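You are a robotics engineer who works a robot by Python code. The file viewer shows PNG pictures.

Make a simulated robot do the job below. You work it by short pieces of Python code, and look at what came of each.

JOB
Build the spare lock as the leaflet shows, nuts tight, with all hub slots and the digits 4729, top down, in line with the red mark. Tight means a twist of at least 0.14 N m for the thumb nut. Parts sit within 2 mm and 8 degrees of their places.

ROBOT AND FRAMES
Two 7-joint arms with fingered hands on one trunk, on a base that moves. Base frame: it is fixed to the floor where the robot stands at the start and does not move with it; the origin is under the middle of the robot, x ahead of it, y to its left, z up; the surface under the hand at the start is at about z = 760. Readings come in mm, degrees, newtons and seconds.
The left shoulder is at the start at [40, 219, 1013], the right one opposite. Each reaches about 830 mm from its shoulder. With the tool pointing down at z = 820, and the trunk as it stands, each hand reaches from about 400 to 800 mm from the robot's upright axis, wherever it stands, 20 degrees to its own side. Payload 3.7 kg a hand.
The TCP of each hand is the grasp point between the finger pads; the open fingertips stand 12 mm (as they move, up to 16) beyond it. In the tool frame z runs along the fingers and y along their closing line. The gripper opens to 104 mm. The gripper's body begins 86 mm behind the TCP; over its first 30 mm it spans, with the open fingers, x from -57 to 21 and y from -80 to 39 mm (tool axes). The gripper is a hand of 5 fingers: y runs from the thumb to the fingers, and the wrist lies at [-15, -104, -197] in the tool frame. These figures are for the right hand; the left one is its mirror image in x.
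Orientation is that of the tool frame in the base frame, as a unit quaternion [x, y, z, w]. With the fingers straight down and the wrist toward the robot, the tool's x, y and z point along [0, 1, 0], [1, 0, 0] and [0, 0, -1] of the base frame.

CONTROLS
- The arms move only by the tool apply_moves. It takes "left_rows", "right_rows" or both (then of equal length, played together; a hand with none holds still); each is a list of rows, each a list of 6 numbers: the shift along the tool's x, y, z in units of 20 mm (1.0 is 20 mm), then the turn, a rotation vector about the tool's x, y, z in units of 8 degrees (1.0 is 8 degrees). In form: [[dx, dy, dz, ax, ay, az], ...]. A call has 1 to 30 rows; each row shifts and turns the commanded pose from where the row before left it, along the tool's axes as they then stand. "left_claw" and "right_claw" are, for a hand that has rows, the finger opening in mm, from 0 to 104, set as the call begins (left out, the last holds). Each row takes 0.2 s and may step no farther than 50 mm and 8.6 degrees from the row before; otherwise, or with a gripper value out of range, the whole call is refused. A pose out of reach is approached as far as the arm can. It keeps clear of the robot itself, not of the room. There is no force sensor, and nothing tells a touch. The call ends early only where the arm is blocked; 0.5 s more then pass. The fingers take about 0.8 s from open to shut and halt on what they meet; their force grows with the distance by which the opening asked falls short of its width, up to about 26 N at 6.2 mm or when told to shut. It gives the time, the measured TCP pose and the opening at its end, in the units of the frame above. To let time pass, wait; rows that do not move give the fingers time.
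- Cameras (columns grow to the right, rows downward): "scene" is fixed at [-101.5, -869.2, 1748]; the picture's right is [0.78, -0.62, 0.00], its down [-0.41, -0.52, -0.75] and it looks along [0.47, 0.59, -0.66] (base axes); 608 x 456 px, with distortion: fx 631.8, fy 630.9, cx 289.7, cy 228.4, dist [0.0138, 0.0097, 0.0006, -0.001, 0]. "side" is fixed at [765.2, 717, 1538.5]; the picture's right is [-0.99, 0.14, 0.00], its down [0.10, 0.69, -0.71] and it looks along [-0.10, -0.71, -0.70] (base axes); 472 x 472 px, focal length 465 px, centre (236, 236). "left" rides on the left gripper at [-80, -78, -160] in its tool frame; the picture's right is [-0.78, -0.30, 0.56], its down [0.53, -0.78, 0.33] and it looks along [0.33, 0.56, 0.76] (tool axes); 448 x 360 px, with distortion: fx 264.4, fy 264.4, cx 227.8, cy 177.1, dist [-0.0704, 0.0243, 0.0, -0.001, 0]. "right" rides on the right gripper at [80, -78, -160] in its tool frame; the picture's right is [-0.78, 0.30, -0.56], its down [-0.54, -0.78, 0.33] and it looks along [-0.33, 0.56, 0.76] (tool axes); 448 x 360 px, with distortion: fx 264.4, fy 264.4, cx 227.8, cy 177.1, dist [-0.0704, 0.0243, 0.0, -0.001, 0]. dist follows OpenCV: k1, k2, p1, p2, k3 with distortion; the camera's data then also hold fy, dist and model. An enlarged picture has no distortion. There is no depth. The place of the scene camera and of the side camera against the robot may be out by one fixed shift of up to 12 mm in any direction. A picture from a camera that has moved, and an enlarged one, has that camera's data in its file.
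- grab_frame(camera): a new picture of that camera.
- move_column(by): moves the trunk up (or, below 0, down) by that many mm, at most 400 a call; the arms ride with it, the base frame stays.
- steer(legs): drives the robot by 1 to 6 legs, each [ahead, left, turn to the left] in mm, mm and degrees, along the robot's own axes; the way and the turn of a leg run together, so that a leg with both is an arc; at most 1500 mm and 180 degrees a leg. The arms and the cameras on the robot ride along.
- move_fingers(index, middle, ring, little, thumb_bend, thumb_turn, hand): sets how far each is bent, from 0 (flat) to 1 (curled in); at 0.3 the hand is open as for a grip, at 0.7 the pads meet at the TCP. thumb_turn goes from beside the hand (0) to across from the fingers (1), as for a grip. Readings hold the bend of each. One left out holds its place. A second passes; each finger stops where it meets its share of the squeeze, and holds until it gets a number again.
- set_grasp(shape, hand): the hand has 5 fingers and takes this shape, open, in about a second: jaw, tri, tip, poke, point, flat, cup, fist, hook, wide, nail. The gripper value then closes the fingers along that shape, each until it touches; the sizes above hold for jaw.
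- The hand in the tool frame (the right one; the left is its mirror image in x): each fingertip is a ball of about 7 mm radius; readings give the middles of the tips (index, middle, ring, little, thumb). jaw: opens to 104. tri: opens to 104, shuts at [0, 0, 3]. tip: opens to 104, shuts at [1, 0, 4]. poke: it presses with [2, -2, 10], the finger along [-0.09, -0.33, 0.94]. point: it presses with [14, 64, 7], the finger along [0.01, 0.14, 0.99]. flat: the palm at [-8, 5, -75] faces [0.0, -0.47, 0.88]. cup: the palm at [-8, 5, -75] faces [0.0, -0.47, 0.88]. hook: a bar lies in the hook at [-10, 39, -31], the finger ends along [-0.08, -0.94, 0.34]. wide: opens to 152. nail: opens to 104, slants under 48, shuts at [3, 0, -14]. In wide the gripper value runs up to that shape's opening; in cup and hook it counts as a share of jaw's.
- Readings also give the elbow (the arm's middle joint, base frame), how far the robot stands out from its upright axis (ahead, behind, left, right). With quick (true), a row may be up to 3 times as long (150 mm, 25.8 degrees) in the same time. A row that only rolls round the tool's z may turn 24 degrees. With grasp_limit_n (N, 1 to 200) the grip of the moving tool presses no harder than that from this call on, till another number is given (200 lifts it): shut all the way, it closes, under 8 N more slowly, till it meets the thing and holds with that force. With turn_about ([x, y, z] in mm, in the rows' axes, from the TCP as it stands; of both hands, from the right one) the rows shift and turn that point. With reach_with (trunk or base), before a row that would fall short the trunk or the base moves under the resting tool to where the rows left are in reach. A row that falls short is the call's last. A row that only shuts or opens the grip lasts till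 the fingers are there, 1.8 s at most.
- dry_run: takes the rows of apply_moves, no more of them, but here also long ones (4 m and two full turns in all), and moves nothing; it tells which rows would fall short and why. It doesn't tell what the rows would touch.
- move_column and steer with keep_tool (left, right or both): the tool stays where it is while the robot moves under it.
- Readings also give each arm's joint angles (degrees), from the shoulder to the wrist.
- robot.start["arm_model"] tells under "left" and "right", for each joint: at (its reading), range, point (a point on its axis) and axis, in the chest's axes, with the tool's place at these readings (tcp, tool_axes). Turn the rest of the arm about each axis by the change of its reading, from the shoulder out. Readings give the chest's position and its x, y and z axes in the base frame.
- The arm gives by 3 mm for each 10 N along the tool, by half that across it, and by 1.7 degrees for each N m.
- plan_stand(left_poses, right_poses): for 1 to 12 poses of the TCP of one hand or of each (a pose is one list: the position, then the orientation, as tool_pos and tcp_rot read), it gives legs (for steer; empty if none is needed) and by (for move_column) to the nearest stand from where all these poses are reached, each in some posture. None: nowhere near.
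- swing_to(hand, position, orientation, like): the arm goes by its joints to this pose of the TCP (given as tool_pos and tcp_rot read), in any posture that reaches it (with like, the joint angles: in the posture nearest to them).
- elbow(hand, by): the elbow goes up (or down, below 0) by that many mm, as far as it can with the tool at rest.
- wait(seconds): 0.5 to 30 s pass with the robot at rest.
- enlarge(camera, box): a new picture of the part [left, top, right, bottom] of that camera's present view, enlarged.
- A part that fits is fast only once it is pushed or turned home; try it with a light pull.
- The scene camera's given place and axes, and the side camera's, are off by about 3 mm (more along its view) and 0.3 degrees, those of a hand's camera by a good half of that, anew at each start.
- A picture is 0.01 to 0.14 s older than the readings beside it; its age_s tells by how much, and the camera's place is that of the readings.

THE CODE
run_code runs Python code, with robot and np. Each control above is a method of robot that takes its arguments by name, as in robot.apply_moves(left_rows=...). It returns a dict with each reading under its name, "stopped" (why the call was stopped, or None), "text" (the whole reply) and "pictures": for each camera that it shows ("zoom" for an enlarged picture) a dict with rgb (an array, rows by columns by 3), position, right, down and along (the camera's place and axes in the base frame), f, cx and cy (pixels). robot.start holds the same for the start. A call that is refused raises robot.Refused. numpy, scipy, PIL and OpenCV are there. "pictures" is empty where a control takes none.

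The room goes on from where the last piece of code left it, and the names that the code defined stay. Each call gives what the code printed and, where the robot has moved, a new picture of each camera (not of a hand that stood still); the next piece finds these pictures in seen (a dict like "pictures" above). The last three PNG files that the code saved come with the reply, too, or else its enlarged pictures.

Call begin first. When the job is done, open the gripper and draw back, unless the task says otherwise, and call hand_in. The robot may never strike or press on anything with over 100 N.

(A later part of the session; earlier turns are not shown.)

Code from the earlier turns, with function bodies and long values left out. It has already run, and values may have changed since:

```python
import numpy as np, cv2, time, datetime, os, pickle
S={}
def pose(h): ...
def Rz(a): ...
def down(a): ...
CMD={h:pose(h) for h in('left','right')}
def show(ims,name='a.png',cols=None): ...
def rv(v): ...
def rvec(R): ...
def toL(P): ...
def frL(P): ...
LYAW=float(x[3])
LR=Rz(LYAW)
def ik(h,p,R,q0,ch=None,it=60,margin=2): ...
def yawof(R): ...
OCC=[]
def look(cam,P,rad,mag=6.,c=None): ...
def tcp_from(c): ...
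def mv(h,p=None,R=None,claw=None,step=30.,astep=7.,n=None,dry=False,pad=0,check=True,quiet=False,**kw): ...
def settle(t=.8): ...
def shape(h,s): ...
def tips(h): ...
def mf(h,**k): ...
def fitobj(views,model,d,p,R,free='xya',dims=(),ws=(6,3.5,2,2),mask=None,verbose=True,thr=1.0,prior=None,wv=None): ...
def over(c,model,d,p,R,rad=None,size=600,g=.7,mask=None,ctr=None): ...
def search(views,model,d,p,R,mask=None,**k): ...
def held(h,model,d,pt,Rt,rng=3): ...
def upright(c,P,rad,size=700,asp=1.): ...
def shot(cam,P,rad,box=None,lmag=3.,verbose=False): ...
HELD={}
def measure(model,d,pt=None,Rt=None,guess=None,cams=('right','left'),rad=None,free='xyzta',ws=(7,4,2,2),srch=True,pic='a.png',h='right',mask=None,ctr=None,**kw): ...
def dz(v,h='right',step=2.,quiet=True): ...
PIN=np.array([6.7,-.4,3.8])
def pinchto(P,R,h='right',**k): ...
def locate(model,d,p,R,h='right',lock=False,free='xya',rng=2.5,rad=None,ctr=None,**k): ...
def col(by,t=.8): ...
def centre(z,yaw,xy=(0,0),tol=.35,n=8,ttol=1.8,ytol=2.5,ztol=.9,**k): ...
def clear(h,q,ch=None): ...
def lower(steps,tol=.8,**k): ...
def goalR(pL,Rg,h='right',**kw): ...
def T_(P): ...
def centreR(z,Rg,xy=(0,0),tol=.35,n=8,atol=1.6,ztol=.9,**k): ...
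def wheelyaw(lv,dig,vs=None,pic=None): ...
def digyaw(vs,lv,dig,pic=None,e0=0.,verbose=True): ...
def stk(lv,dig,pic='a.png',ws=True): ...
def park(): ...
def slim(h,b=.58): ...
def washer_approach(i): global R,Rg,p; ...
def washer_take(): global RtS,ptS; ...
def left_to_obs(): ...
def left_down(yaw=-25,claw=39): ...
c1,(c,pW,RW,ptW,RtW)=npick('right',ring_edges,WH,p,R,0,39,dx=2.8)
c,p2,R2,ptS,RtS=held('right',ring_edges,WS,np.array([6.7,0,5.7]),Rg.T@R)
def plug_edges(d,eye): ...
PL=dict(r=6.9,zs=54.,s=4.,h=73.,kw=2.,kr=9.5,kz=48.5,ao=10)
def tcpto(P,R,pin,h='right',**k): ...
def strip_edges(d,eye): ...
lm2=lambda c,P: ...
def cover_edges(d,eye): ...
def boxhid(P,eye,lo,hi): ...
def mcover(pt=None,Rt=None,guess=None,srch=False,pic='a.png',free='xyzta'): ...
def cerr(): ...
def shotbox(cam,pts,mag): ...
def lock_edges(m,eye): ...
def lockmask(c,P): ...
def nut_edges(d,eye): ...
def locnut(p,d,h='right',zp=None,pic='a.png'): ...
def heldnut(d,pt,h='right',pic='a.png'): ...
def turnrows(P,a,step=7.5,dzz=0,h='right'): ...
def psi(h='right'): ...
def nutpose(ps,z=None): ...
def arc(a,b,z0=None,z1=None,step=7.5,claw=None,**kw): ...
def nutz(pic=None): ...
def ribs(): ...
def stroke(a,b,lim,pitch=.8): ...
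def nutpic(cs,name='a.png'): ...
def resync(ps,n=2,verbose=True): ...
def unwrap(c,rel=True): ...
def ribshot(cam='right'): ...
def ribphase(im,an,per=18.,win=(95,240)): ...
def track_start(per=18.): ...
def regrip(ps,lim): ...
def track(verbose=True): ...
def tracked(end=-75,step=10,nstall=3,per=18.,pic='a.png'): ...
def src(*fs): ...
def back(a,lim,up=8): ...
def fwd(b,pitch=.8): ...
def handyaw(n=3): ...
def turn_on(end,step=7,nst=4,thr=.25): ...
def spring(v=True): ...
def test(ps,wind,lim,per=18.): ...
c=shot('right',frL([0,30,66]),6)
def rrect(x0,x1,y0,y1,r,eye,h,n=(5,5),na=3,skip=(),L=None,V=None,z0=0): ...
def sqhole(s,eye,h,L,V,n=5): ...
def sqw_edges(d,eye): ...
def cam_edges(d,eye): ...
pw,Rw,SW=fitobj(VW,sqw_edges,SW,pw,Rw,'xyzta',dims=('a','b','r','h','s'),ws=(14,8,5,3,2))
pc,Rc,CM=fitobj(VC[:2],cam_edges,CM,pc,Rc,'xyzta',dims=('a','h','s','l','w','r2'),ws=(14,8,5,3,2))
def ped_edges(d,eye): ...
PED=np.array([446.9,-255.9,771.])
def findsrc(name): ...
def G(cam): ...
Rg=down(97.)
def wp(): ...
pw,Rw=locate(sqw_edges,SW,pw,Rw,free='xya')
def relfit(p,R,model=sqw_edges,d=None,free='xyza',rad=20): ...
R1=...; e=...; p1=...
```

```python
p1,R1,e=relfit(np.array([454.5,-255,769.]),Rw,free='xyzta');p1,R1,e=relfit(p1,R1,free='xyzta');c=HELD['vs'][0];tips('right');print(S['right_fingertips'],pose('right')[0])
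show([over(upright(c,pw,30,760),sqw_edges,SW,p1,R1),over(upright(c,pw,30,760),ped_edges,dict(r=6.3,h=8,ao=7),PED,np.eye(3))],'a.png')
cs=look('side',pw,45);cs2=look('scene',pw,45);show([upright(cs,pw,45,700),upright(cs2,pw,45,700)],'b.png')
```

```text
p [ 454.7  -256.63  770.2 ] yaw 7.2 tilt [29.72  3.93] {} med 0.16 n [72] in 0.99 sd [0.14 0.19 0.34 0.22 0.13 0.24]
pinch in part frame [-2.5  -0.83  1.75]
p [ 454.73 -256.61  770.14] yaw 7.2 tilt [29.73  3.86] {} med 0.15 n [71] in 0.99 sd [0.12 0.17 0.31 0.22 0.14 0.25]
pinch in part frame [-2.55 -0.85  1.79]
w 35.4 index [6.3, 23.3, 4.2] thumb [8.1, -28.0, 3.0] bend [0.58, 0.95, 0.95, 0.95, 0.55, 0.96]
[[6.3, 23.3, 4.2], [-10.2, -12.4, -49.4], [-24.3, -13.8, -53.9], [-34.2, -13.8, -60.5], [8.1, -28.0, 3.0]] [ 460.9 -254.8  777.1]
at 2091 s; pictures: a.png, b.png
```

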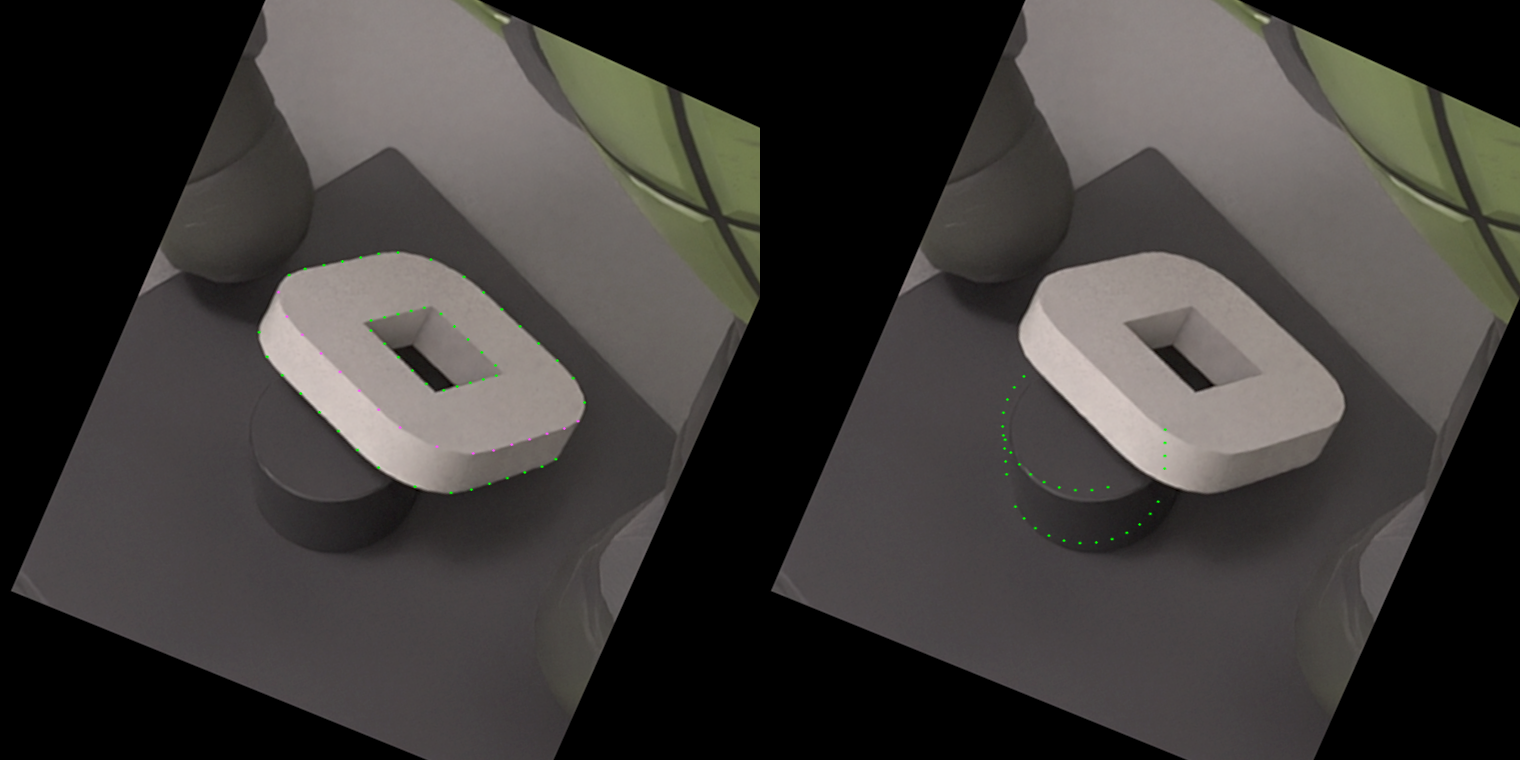

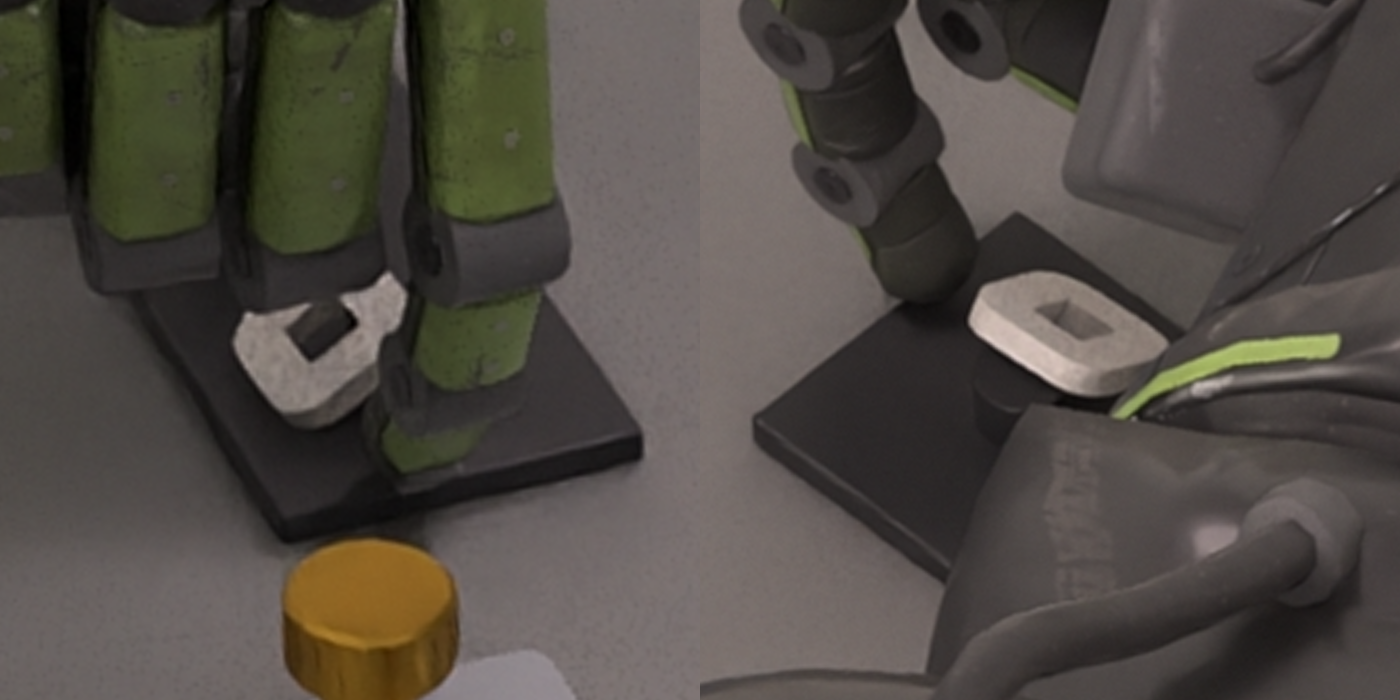

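```python
mf('right',index=.675,thumb_bend=.648,thumb_turn=.95);settle(1);tips('right')
c1=look('right',pw,20)
col(9);tips('right')
c,p2,R2,ptS,RtS=held('right',sqw_edges,SW,HELD['pt'],HELD['Rt'])
show([upright(c1,pw,24,620),over(upright(c,p2,24,620),sqw_edges,SW,p2,R2)],'a.png')
```

```text
w 17.4 index [5.9, 11.0, 5.0] thumb [6.5, -20.7, 3.6] bend [0.65, 0.95, 0.95, 0.95, 0.6, 0.98]
col 9 chest [4.4, 1.3, 1032.0]
w 17.4 index [5.5, 11.4, 4.3] thumb [7.4, -22.6, 3.0] bend [0.65, 0.95, 0.95, 0.95, 0.59, 0.97]
p [ 451.18 -263.39  788.81] yaw 16.6 tilt [31.44  4.3 ] {} med 0.19 n [27] in 0.82 sd [0.35 0.5  0.89 0.98 0.34 0.59]
in tool: origin [ 9.97 -5.47 -3.74] axis tilt [31.68 -0.48] yaw vs tool 279.3
at 2095 s; pictures: scene, right, left, side, a.png
```

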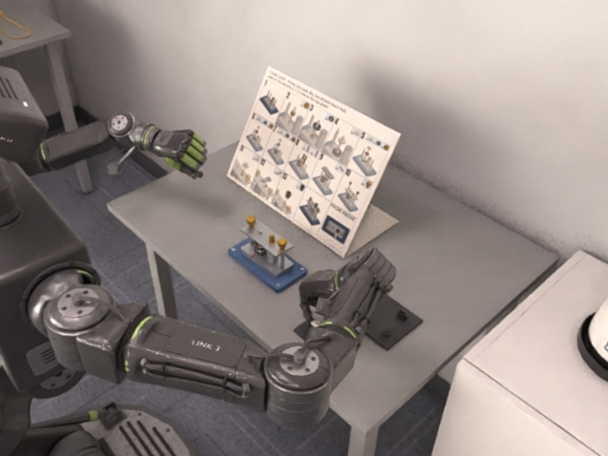

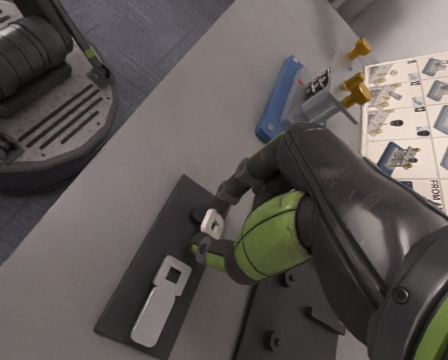

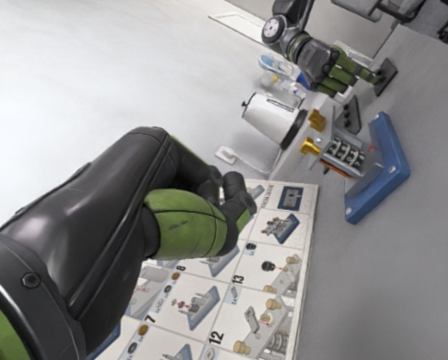

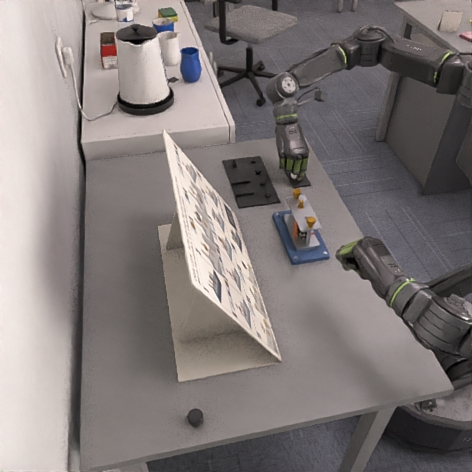

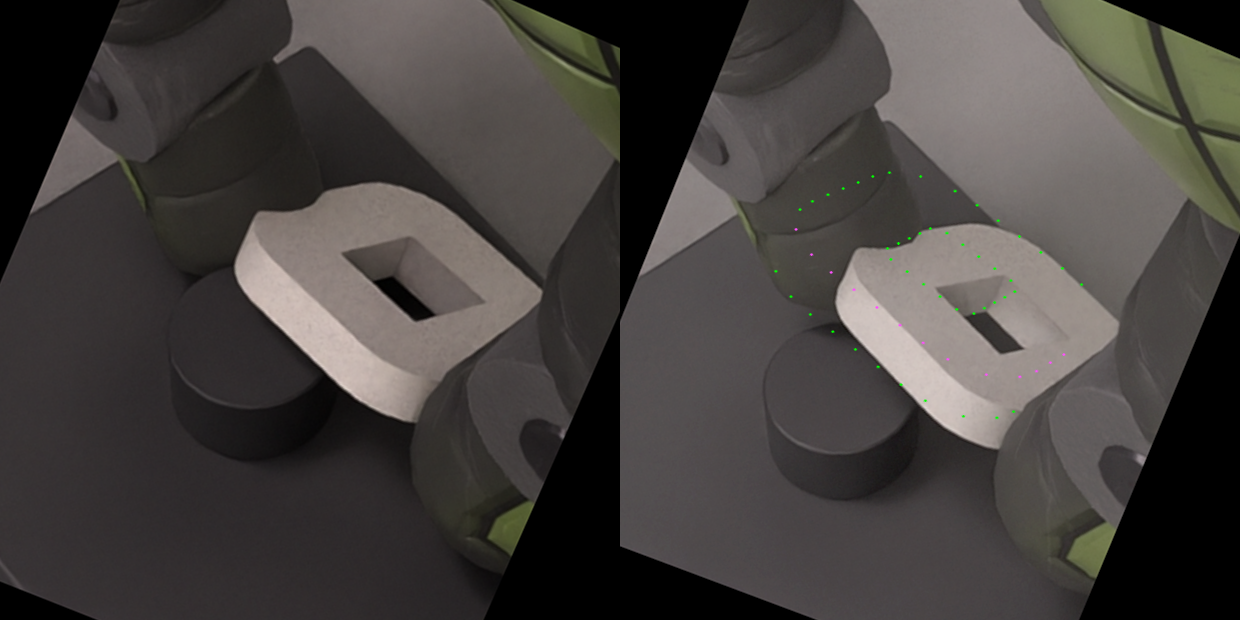

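```python
c,p2,R2,ptS,RtS=held('right',sqw_edges,SW,HELD['pt']+[0,-5,0],HELD['Rt'])
c,p2,R2,ptS,RtS=held('right',sqw_edges,SW,ptS,RtS)
show([over(upright(c,p2,24,700),sqw_edges,SW,p2,R2)],'a.png');print('centre in tool',ptS+RtS@[0,0,2])
```

```text
p [ 456.27 -263.77  778.83] yaw 2.0 tilt [29.58  4.67] {} med 0.10 n [50] in 0.98 sd [0.26 0.35 0.66 0.33 0.2  0.35]
in tool: origin [ 4.97 -6.52  6.23] axis tilt [29.89 -1.09] yaw vs tool 264.8
p [ 456.38 -263.59  778.53] yaw 2.1 tilt [29.46  4.82] {} med 0.09 n [49] in 0.98 sd [0.27 0.37 0.68 0.29 0.2  0.31]
in tool: origin [ 4.84 -6.36  6.53] axis tilt [29.79 -1.25] yaw vs tool 264.8
centre in tool [ 3.8  -6.31  4.82]
at 2095 s; pictures: a.png
```

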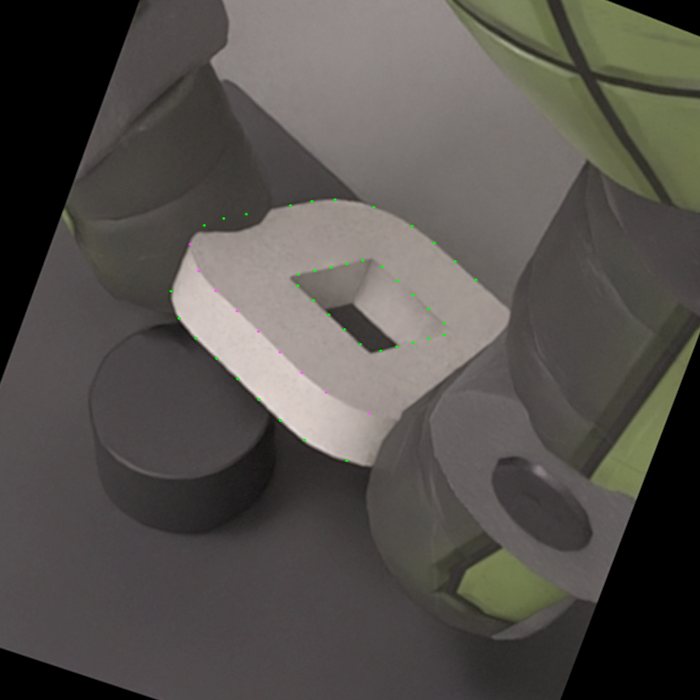

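```python
def putat(p,R,pt,Rt,**k):
    Rg=R@Rt.T;return mv('right',np.array(p)-Rg@pt,Rg,**k)
dz(10,step=5)
putat(PED+[0,0,20],Rz(4),ptS,RtS,step=6,astep=4);putat(PED+[0,0,6],Rz(4),ptS,RtS,step=5);settle(.8)
c,p2,R2,ptS,RtS=held('right',sqw_edges,SW,ptS,RtS)
c=look('right',PED,22);show([over(upright(c,PED,24,700),sqw_edges,SW,p2,R2),over(upright(c,PED,24,700),ped_edges,dict(r=6.3,h=8,ao=7),PED,np.eye(3))],'a.png');tips('right')
```

```text
right at [ 445.8 -252.2  798.3] err [-0.8  -2.51 -0.93] ang [0.09 0.4  0.04] w 17.4 q [ 79  78 -91 112 118 -42 -93]
right at [ 446.  -253.1  783.6] err [-0.6  -3.41 -1.63] ang [ 0.11  0.52 -0.06] w 17.4 q [ 78  78 -92 112 118 -40 -95]
p [ 446.09 -258.17  774.7 ] yaw 3.8 tilt [ 0.33 -0.05] {} med 0.11 n [49] in 0.96 sd [0.51 0.4  0.38 0.32 0.23 0.54]
in tool: origin [ 4.6  -6.18  7.03] axis tilt [29.64 -1.33] yaw vs tool 264.6
w 17.4 index [5.5, 11.4, 4.3] thumb [7.4, -22.6, 3.0] bend [0.65, 0.95, 0.95, 0.95, 0.59, 0.97]
at 2100 s; pictures: scene, right, side, a.png
```

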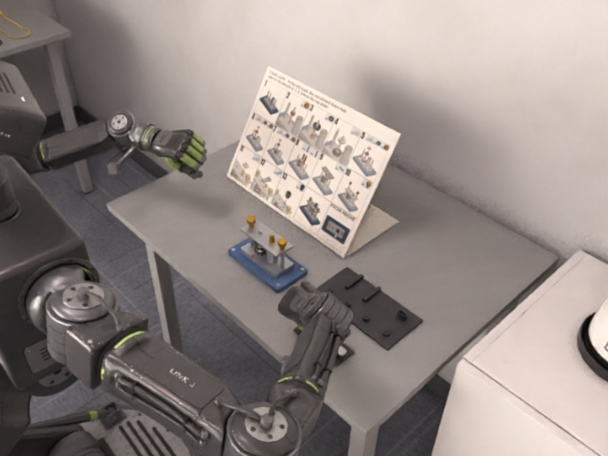

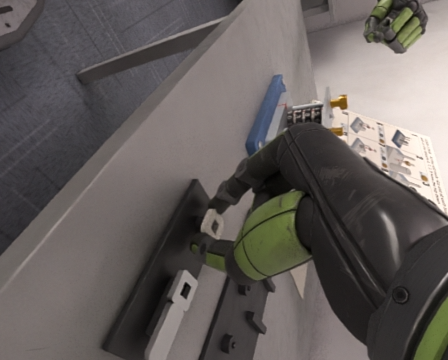

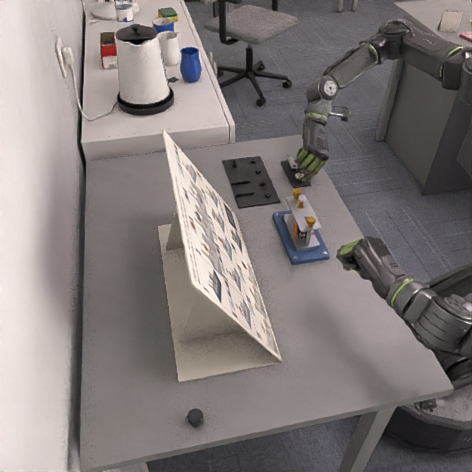

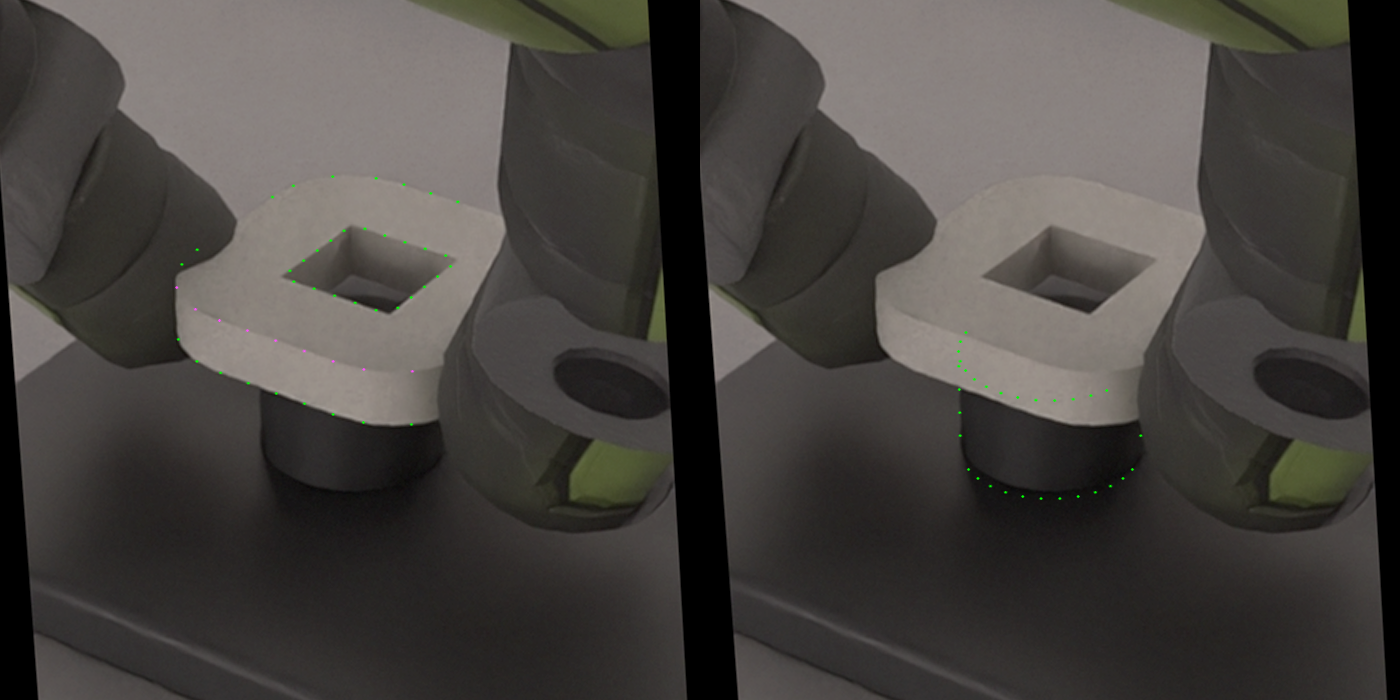

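```python
for k_ in (-90,0):
    Rg=LR@Rz(k_)@RtS.T;pg=frL([0,-38,78])-Rg@ptS
    q,e=ik('right',pg,Rg,S['right_joint angles']);print(k_,np.round(q),e,clear('right',q));print(pg,Rg.round(2))
    mv('right',pg,Rg,dry=True)
print([j['range'] for j in robot.start['arm_model']['right']['joints']] if 'joints' in robot.start['arm_model']['right'] else robot.start['arm_model']['right'].keys())
```

```text
-90 [  84.   17.  -83.  105.   38. -111.   56.] 0.2214339573635884 (131, 'index', 435, 'index')
[503.61 -64.34 869.97] [[-0.14  0.98  0.11]
 [ 0.84  0.17 -0.51]
 [-0.52  0.02 -0.86]]
every row is in reach
0 [ 92.  47. -92. 110.  95. -41. -49.] 0.011058674355436364 (170, 'thumb', 478, 'curl')
[496.93 -59.13 869.97] [[-0.84 -0.17  0.51]
 [-0.14  0.98  0.11]
 [-0.52  0.02 -0.86]]
every row is in reach
dict_keys(['at', 'range', 'point', 'axis', 'slides', 'tcp', 'tool_axes'])
at 2100 s; pictures: scene, side
```

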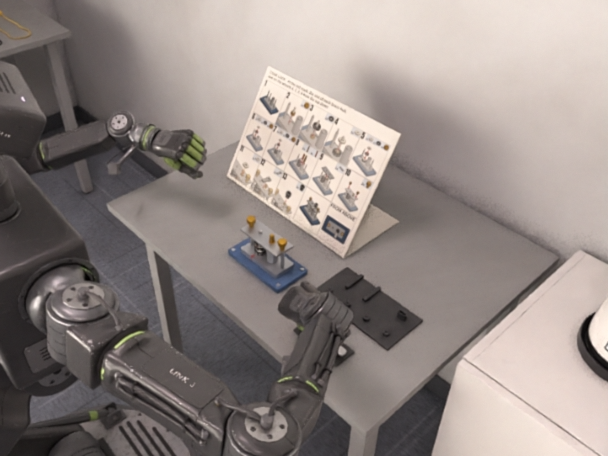

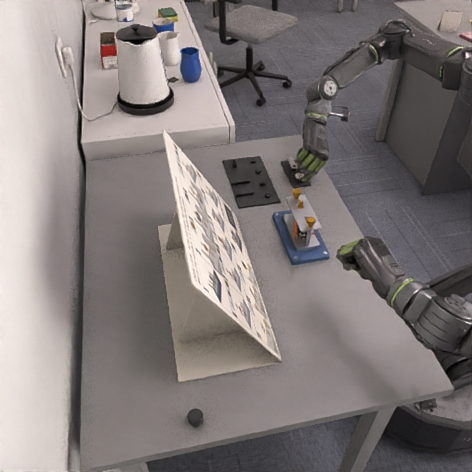

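```python
print(robot.start['arm_model']['right']['range'])
Rg=LR@Rz(-90)@RtS.T
for z_ in (100,60):
  for a_ in([0,0,0],[4,0,0],[-4,0,0],[0,4,0],[0,-4,0]):
    R_=rv(a_)@Rg;pg=frL([0,-38,z_])-R_@ptS;print(z_,a_,end=' ');mv('right',pg,R_,dry=True)
```

```text
[[-66.0, 170.0], [-23.0, 147.0], [-147.0, 147.0], [2.0, 144.0], [-164.0, 164.0], [-115.0, 115.0], [-172.0, 172.0]]
100 [0, 0, 0] every row is in reach
100 [4, 0, 0] every row is in reach
100 [-4, 0, 0] every row is in reach
100 [0, 4, 0] every row is in reach
100 [0, -4, 0] every row is in reach
60 [0, 0, 0] every row is in reach
60 [4, 0, 0] every row is in reach
60 [-4, 0, 0] every row is in reach
60 [0, 4, 0] every row is in reach
60 [0, -4, 0] every row is in reach
at 2100 s; pictures: scene, side
```

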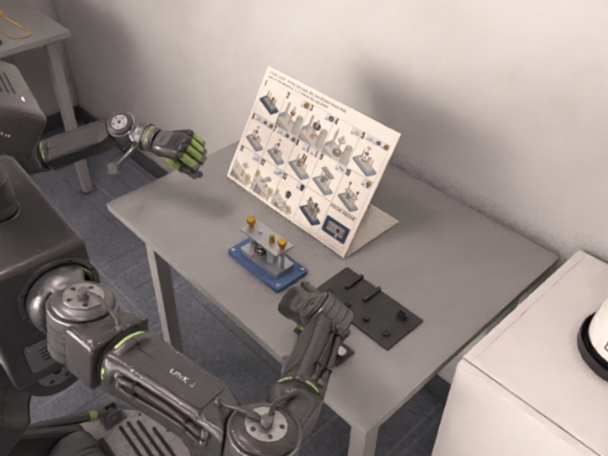

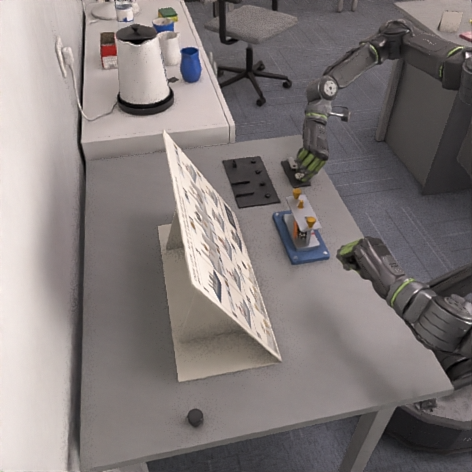

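```python
mv('right',CMD['right'][0]*[1,1,0]+[0,0,905],step=15,quiet=True)
putat(frL([0,-38,112]),LR@Rz(-90),ptS,RtS,step=15,astep=5)
putat(frL([0,-38,84]),LR@Rz(-90),ptS,RtS,step=5);settle(1);tips('right')
measure(sqw_edges,SW,ptS,RtS,rad=18)
```

```text
right at [503.9 -68.4 902. ] err [ 0.29 -4.06 -1.97] ang [-0.18  0.19  0.23] w 17.4 q [  99   18  -93  106   53 -104   62]
right at [504.1 -67.  874.2] err [ 0.49 -2.66 -1.77] ang [-0.26  0.22  0.05] w 17.4 q [  96   18  -95  106   50 -103   64]
w 17.4 index [5.5, 11.4, 4.3] thumb [7.4, -22.6, 3.0] bend [0.65, 0.95, 0.95, 0.95, 0.59, 0.97]
LOCK pos [  0.07 -41.97  81.82] yaw 271.1 tilt [0.42 0.28] | tool [ 4.13 -5.66  8.28] | tcp-cmd [-0.31 -2.96 -1.4 ]
at 2109 s; pictures: scene, right, side, a.png
```

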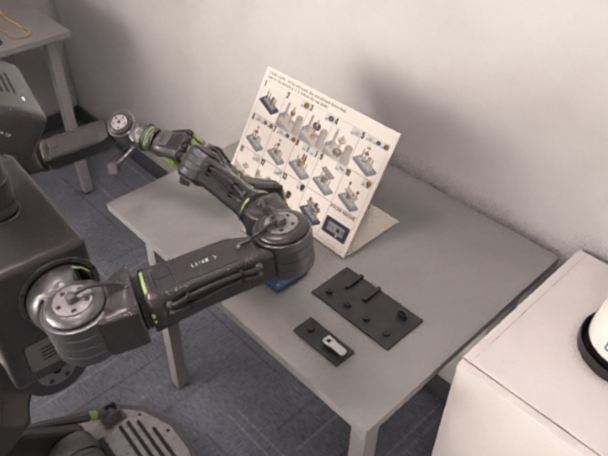

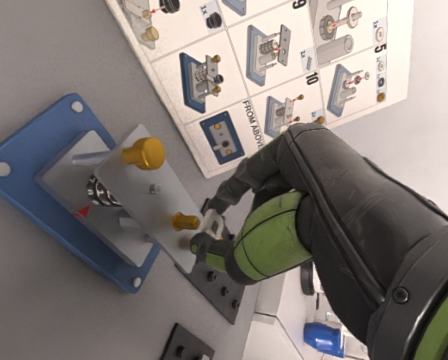

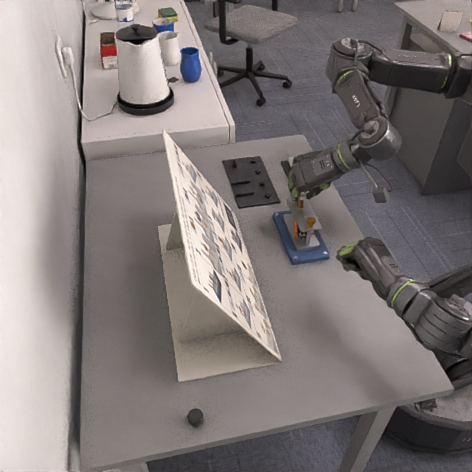

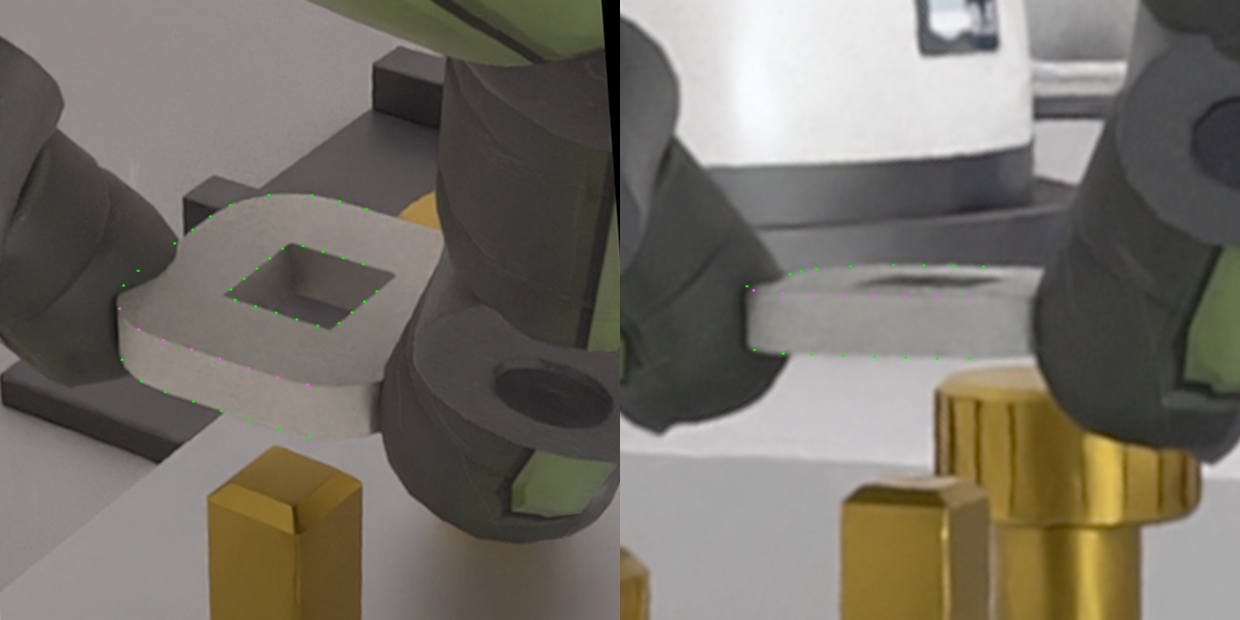

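```python
def sq_edges(d,eye):
    P,T,V=plug_edges(PL,eye);k=P[:,2]>PL['zs']+d.get('z0',1);return P[k],T[k],V[k]
def sqfit(cams=('right','left'),z0=1,pic='b.png',free='xya'):
    g=frL([0,-38,72.2-PL['h']]);R=LR@Rz(180);vs=[shot(k,frL([0,-38,66]),13) for k in cams];o=OCC[:];OCC[:]=[u for u in o if u[1]!=-38]
    try:
        p,R,_=fitobj(vs,sq_edges,dict(z0=z0),g,R,free,ws=(6,4,2,2),mask=lockmask)
        if pic:show([over(upright(c,frL([0,-38,66]),14,600),sq_edges,dict(z0=z0),p,R,mask=lockmask) for c in vs],pic)
    finally:OCC[:]=o
    print('plug',toL(p)+[0,0,PL['h']],'yaw',yawof(LR.T@R)%360);return toL(p),yawof(LR.T@R)%360
sqp,sqy=sqfit(free='xyza')
```

```text
p [497.75 -65.59 782.21] yaw -179.7 tilt [0. 0.] {} med 0.45 n [38, 27] in 0.68 sd [0.08 0.13 0.09 0.48]
plug [  0.05 -38.52  72.07] yaw 176.11704970254613
at 2109 s; pictures: b.png
```

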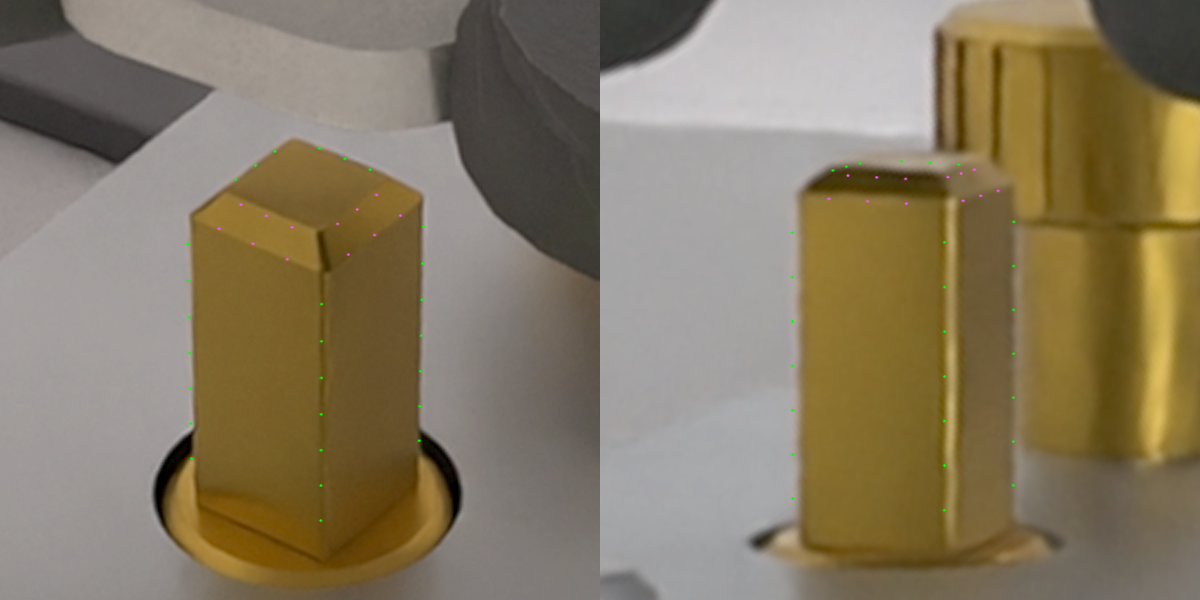

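```python
KW=dict(rad=18)
print(centre(76,269.5,xy=(0,-38.2),tol=.6,ttol=1.5,ytol=1.5,**KW))
print(centre(73.4,269.5,xy=(0,-38.2),tol=.33,ttol=1.5,ytol=1.5,n=10,**KW))
```

```text
LOCK pos [ -1.08 -37.61  75.96] yaw 269.3 tilt [-0.02 -0.04] | tool [ 4.13 -5.67  8.28] | tcp-cmd [-1.4  -2.47 -1.44]
LOCK pos [ -1.12 -37.57  76.02] yaw 269.4 tilt [-0.06 -0.08] | tool [ 4.19 -5.73  8.16] | tcp-cmd [-2.09 -2.21 -1.49]
LOCK pos [  0.03 -38.26  75.85] yaw 269.3 tilt [-0.13 -0.23] | tool [ 4.17 -5.65  8.32] | tcp-cmd [-1.75 -2.37 -1.52]
True
LOCK pos [  0.96 -39.24  74.35] yaw 269.1 tilt [-0.12 -0.03] | tool [ 4.04 -5.56  8.48] | tcp-cmd [-0.85 -3.15 -0.5 ]
LOCK pos [  0.48 -38.44  73.35] yaw 269.1 tilt [-0.07 -0.01] | tool [ 4.01 -5.54  8.53] | tcp-cmd [-0.74 -2.96 -0.52]
LOCK pos [ -0.64 -38.51  72.26] yaw 269.3 tilt [-0.08 -0.07] | tool [ 3.98 -5.55  8.58] | tcp-cmd [-1.54 -3.19 -1.63]
LOCK pos [  0.48 -37.58  73.63] yaw 269.3 tilt [-0.19 -0.09] | tool [ 4.01 -5.51  8.58] | tcp-cmd [-0.92 -2.44 -1.39]
LOCK pos [  0.09 -38.23  73.56] yaw 269.4 tilt [-0.19 -0.1 ] | tool [ 4.01 -5.52  8.58] | tcp-cmd [-0.97 -2.7  -1.23]
True
at 2120 s; pictures: scene, right, side, a.png
```

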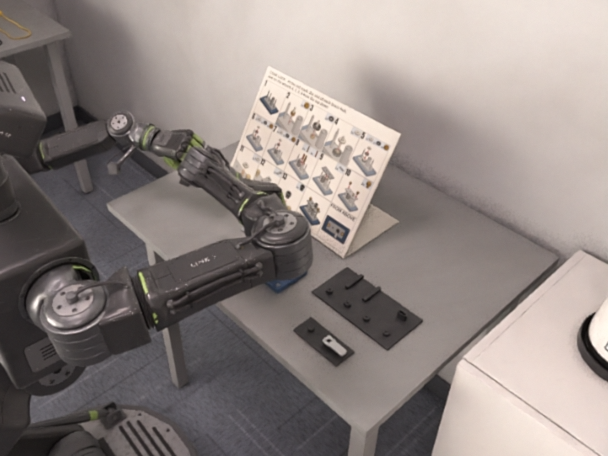

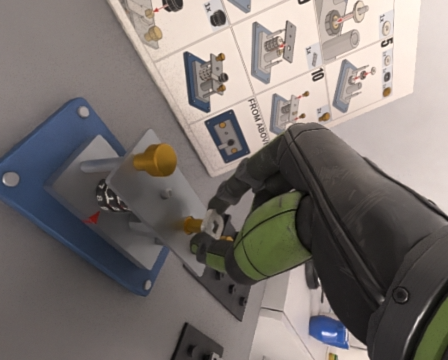

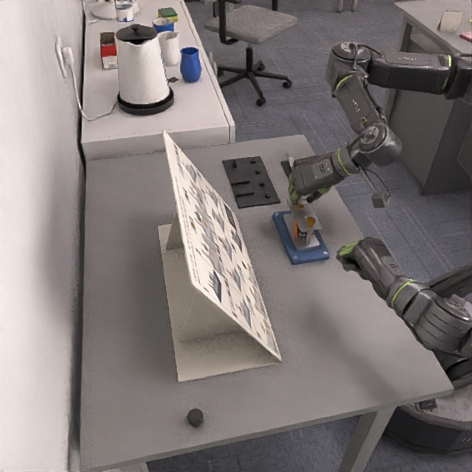

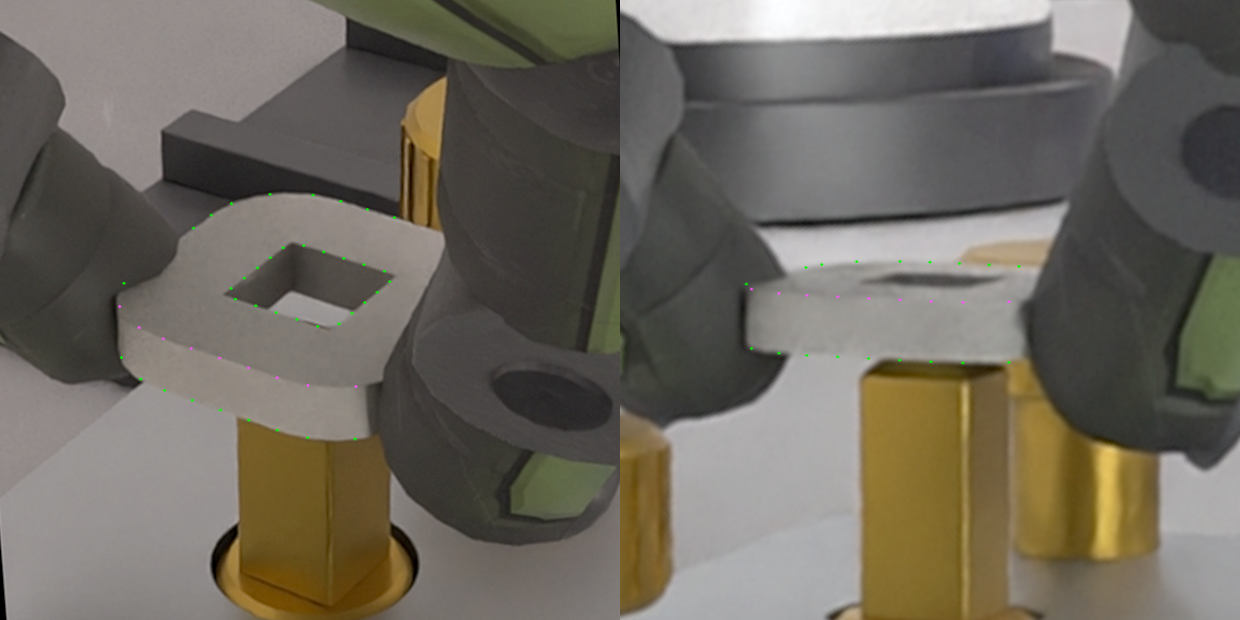

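```python
ok=lower([1.8,1.6,2.,3.],tol=.9,**KW);print(ok);tips('right')
```

```text
col -1.8 chest [3.9, 3.1, 1040.3]
LOCK pos [ -0.12 -38.51  72.15] yaw 269.2 tilt [-0.01 -0.08] | tool [ 4.07 -5.61  8.38] | tcp-cmd [-1.05 -3.12 -0.98]
col -1.6 chest [3.9, 3.1, 1040.3]
LOCK pos [  0.23 -38.33  70.71] yaw 268.8 tilt [0.11 0.36] | tool [ 4.05 -5.65  8.34] | tcp-cmd [-0.67 -2.92 -0.86]
col -2.0 chest [4.1, 3.3, 1036.2]
LOCK pos [  0.05 -38.87  68.43] yaw 269.1 tilt [ 0.13 -0.05] | tool [ 4.04 -5.54  8.5 ] | tcp-cmd [-0.94 -3.4  -1.02]
col -3.0 chest [4.5, 2.4, 1033.6]
LOCK pos [  0.39 -38.67  64.98] yaw 269.2 tilt [-0.15  0.25] | tool [ 4.07 -5.57  8.44] | tcp-cmd [-0.57 -3.23 -1.5 ]
True
w 17.4 index [5.5, 11.4, 4.3] thumb [7.4, -22.6, 3.0] bend [0.65, 0.95, 0.95, 0.95, 0.59, 0.97]
at 2126 s; pictures: scene, right, left, side, a.png
```

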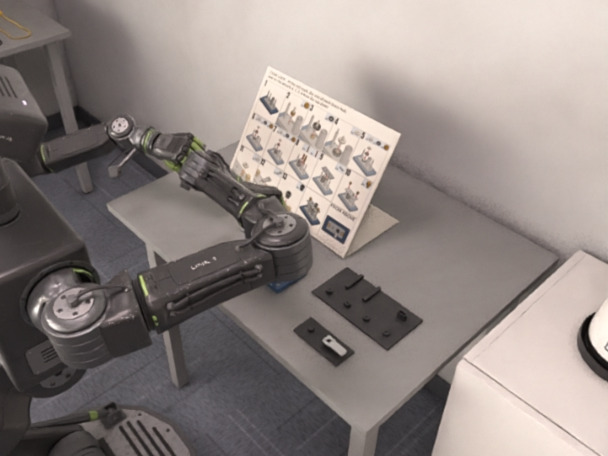

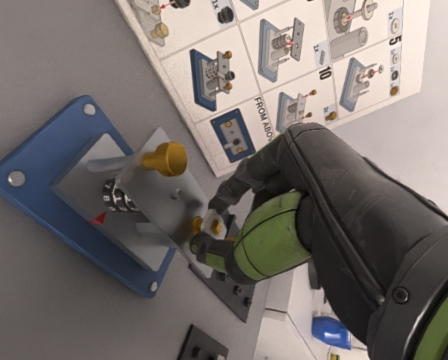

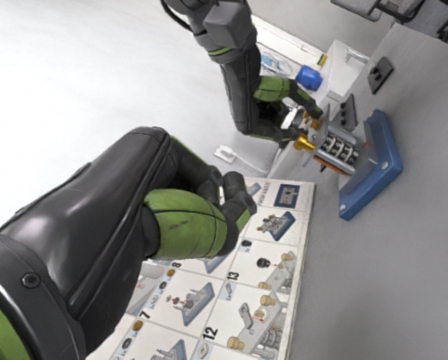

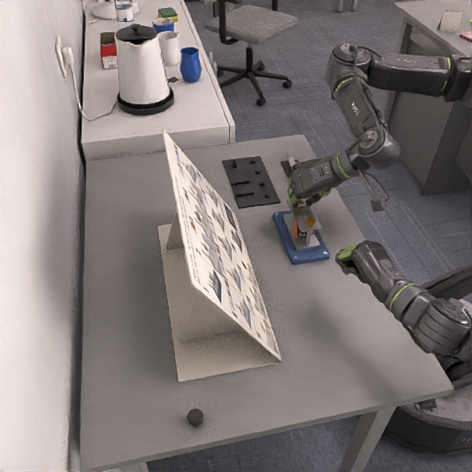

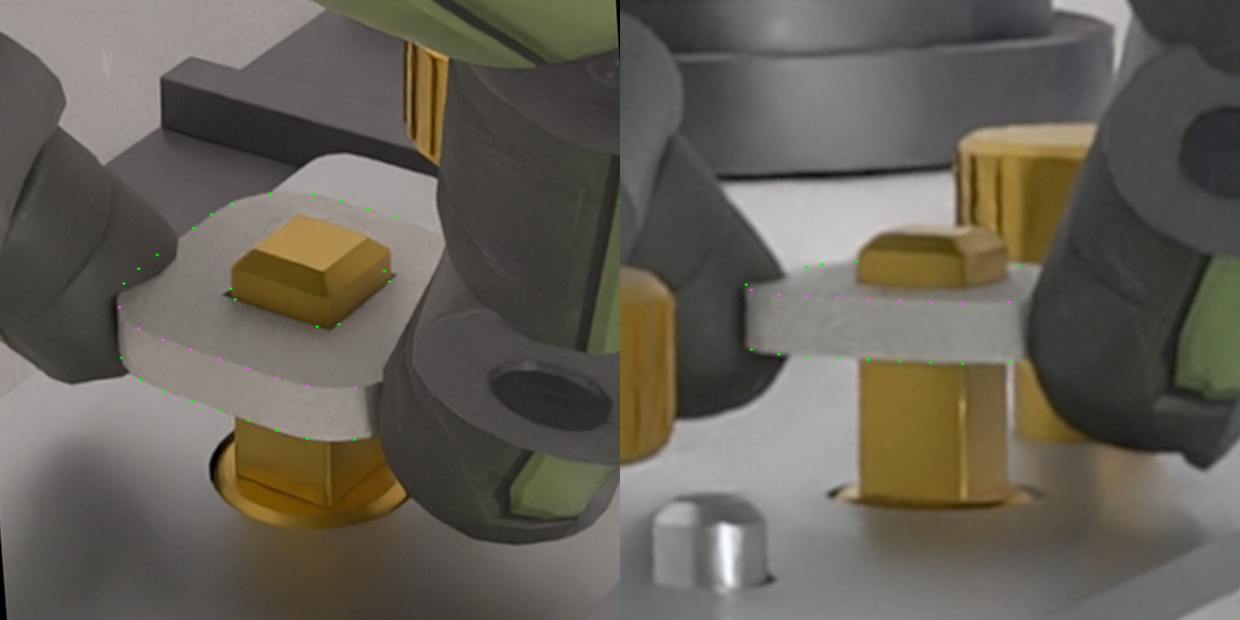

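```python
ok=lower([2.3],tol=.9,**KW)
mf('right',index=.56,thumb_bend=.52);settle(1);tips('right')
measure(sqw_edges,SW,guess=(frL([0,-38.2,54.6]),LR@Rz(269.5)),rad=18)
```

```text
col -2.3 chest [3.5, 3.3, 1031.3]
LOCK pos [  0.05 -38.42  62.99] yaw 272.1 tilt [-1.02 -1.54] | tool [ 4.16 -5.07  8.49] | tcp-cmd [-1.42 -3.13 -1.11]
w 42.0 index [5.9, 24.0, 3.4] thumb [7.1, -32.0, 2.7] bend [0.56, 0.95, 0.95, 0.95, 0.51, 0.96]
LOCK pos [ -0.45 -37.95  54.85] yaw 268.2 tilt [ 0.26 -0.08] | tool [ 8.7  -6.02 15.23] | tcp-cmd [-1.14 -3.02 -1.11]
at 2129 s; pictures: scene, right, side, a.png
```

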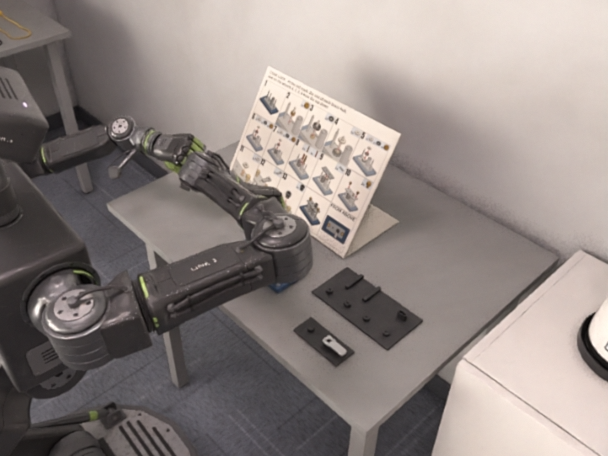

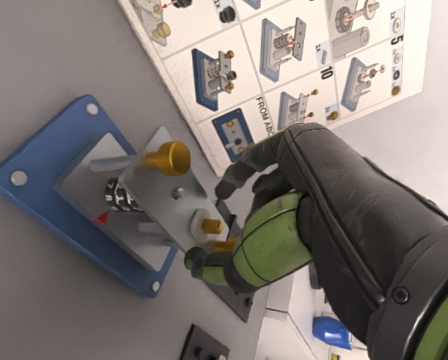

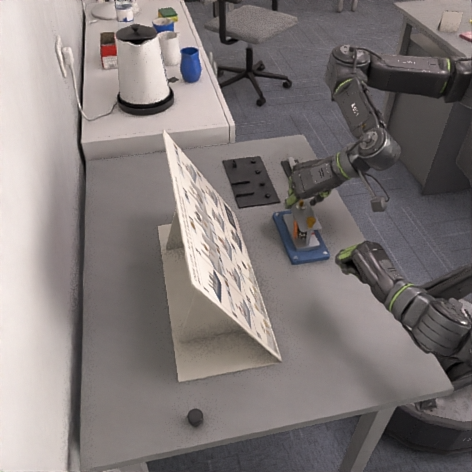

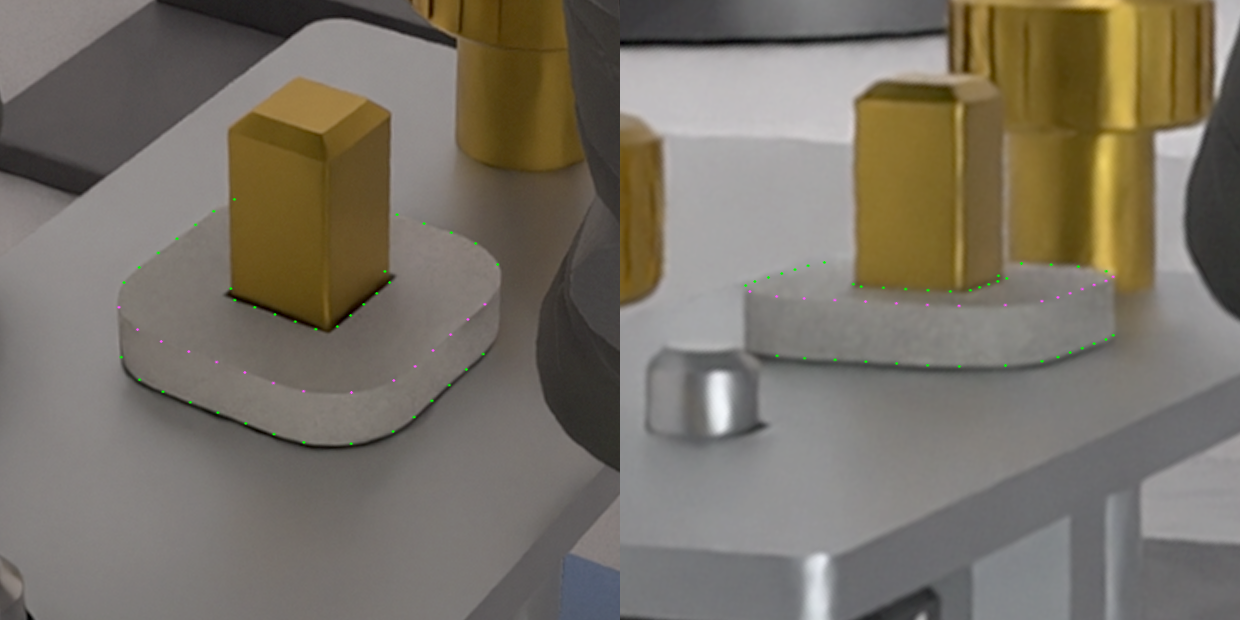

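```python
dz(50,step=6);OCC.append((0,-38,11.5,54.8,58.8))
mv('right',[490,-110,930],down(4),step=20,astep=5)
col(1023-S['chest position'][2])
Rp=down(LYAW-90)
for z_ in(90,64):
    for a_ in(0,-6):mv('right',frL([-27.5,-38,z_]),down(LYAW-90+a_),dry=True)
q,e=ik('right',frL([-27.5,-38,64]),Rp,S['right_joint angles']);print(np.round(q),e)
shape('right','tri');mv('right',claw=26,grasp_limit_n=200,quiet=True)
pc=np.array([450.3,-305.8,771.8]);Rc=Rz(-86);Rg=down(4);GP=np.array([27.5,0,2.]);TP=np.array([-.4,0,3.9])
mv('right',pc+Rc@GP-Rg@TP+[0,0,80],Rg,step=25,quiet=True);mv('right',pc+Rc@GP-Rg@TP+[0,0,22],Rg,step=10);settle(.8)
def camfit(p,R,free='xyzta',zp=None,pic='a.png'):
    c=look('right',p+R@[15,0,2],30,5);p,R=search([c],cam_edges,CM,p,R,rng=3,yaws=[-3,0,3])
    p,R,_=fitobj([c],cam_edges,CM,p,R,free,ws=(8,5,3,2,2),prior=None if zp is None else (lambda pp,RR:np.array([(pp[2]-zp)*.7])))
    tp,tR=tcp_from(c);HELD.update(p=p,R=R,tp=tp,tR=tR,vs=[c],model=cam_edges,d=CM,pt=tR.T@(p-tp),Rt=tR.T@R)
    print('grip point in cam frame',R.T@(tp+tR@TP-p),'rel',rvec(tR.T@R@(down(4).T@Rz(-86)).T))
    if pic:show(over(upright(c,p+R@[15,0,2],32,800),cam_edges,CM,p,R),pic)
    return p,R
pc,Rc=camfit(pc,Rc,'xyza',771.8)
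```

```text
right at [ 490.4 -114.5  928.3] err [ 0.4 -4.5 -1.7] ang [-0.01  0.32  0.13] w 42.0 q [100  42 -82 114  68 -87  69]
col -6.400000000000091 chest [3.5, 0.6, 1025.7]
every row is in reach
every row is in reach
every row is in reach
every row is in reach
[ 104.    8. -105.   85.   93. -113.  159.] 0.1917009503823041
right at [ 452.2 -336.   797.8] err [ 0.01 -3.17 -1.9 ] ang [-0.01  0.32  0.13] w 25.3 q [ 80  82 -85 121  62 -58  43]
p [ 450.82 -306.66  771.34] yaw -85.9 tilt [0. 0.] {} med 0.10 n [99] in 0.98 sd [0.1  0.05 0.22 0.06]
grip point in cam frame [30.33 -1.37 22.44] rel [-0.31 -0.07 -0.04]
at 2144 s; pictures: scene, right, left, side, a.png
```

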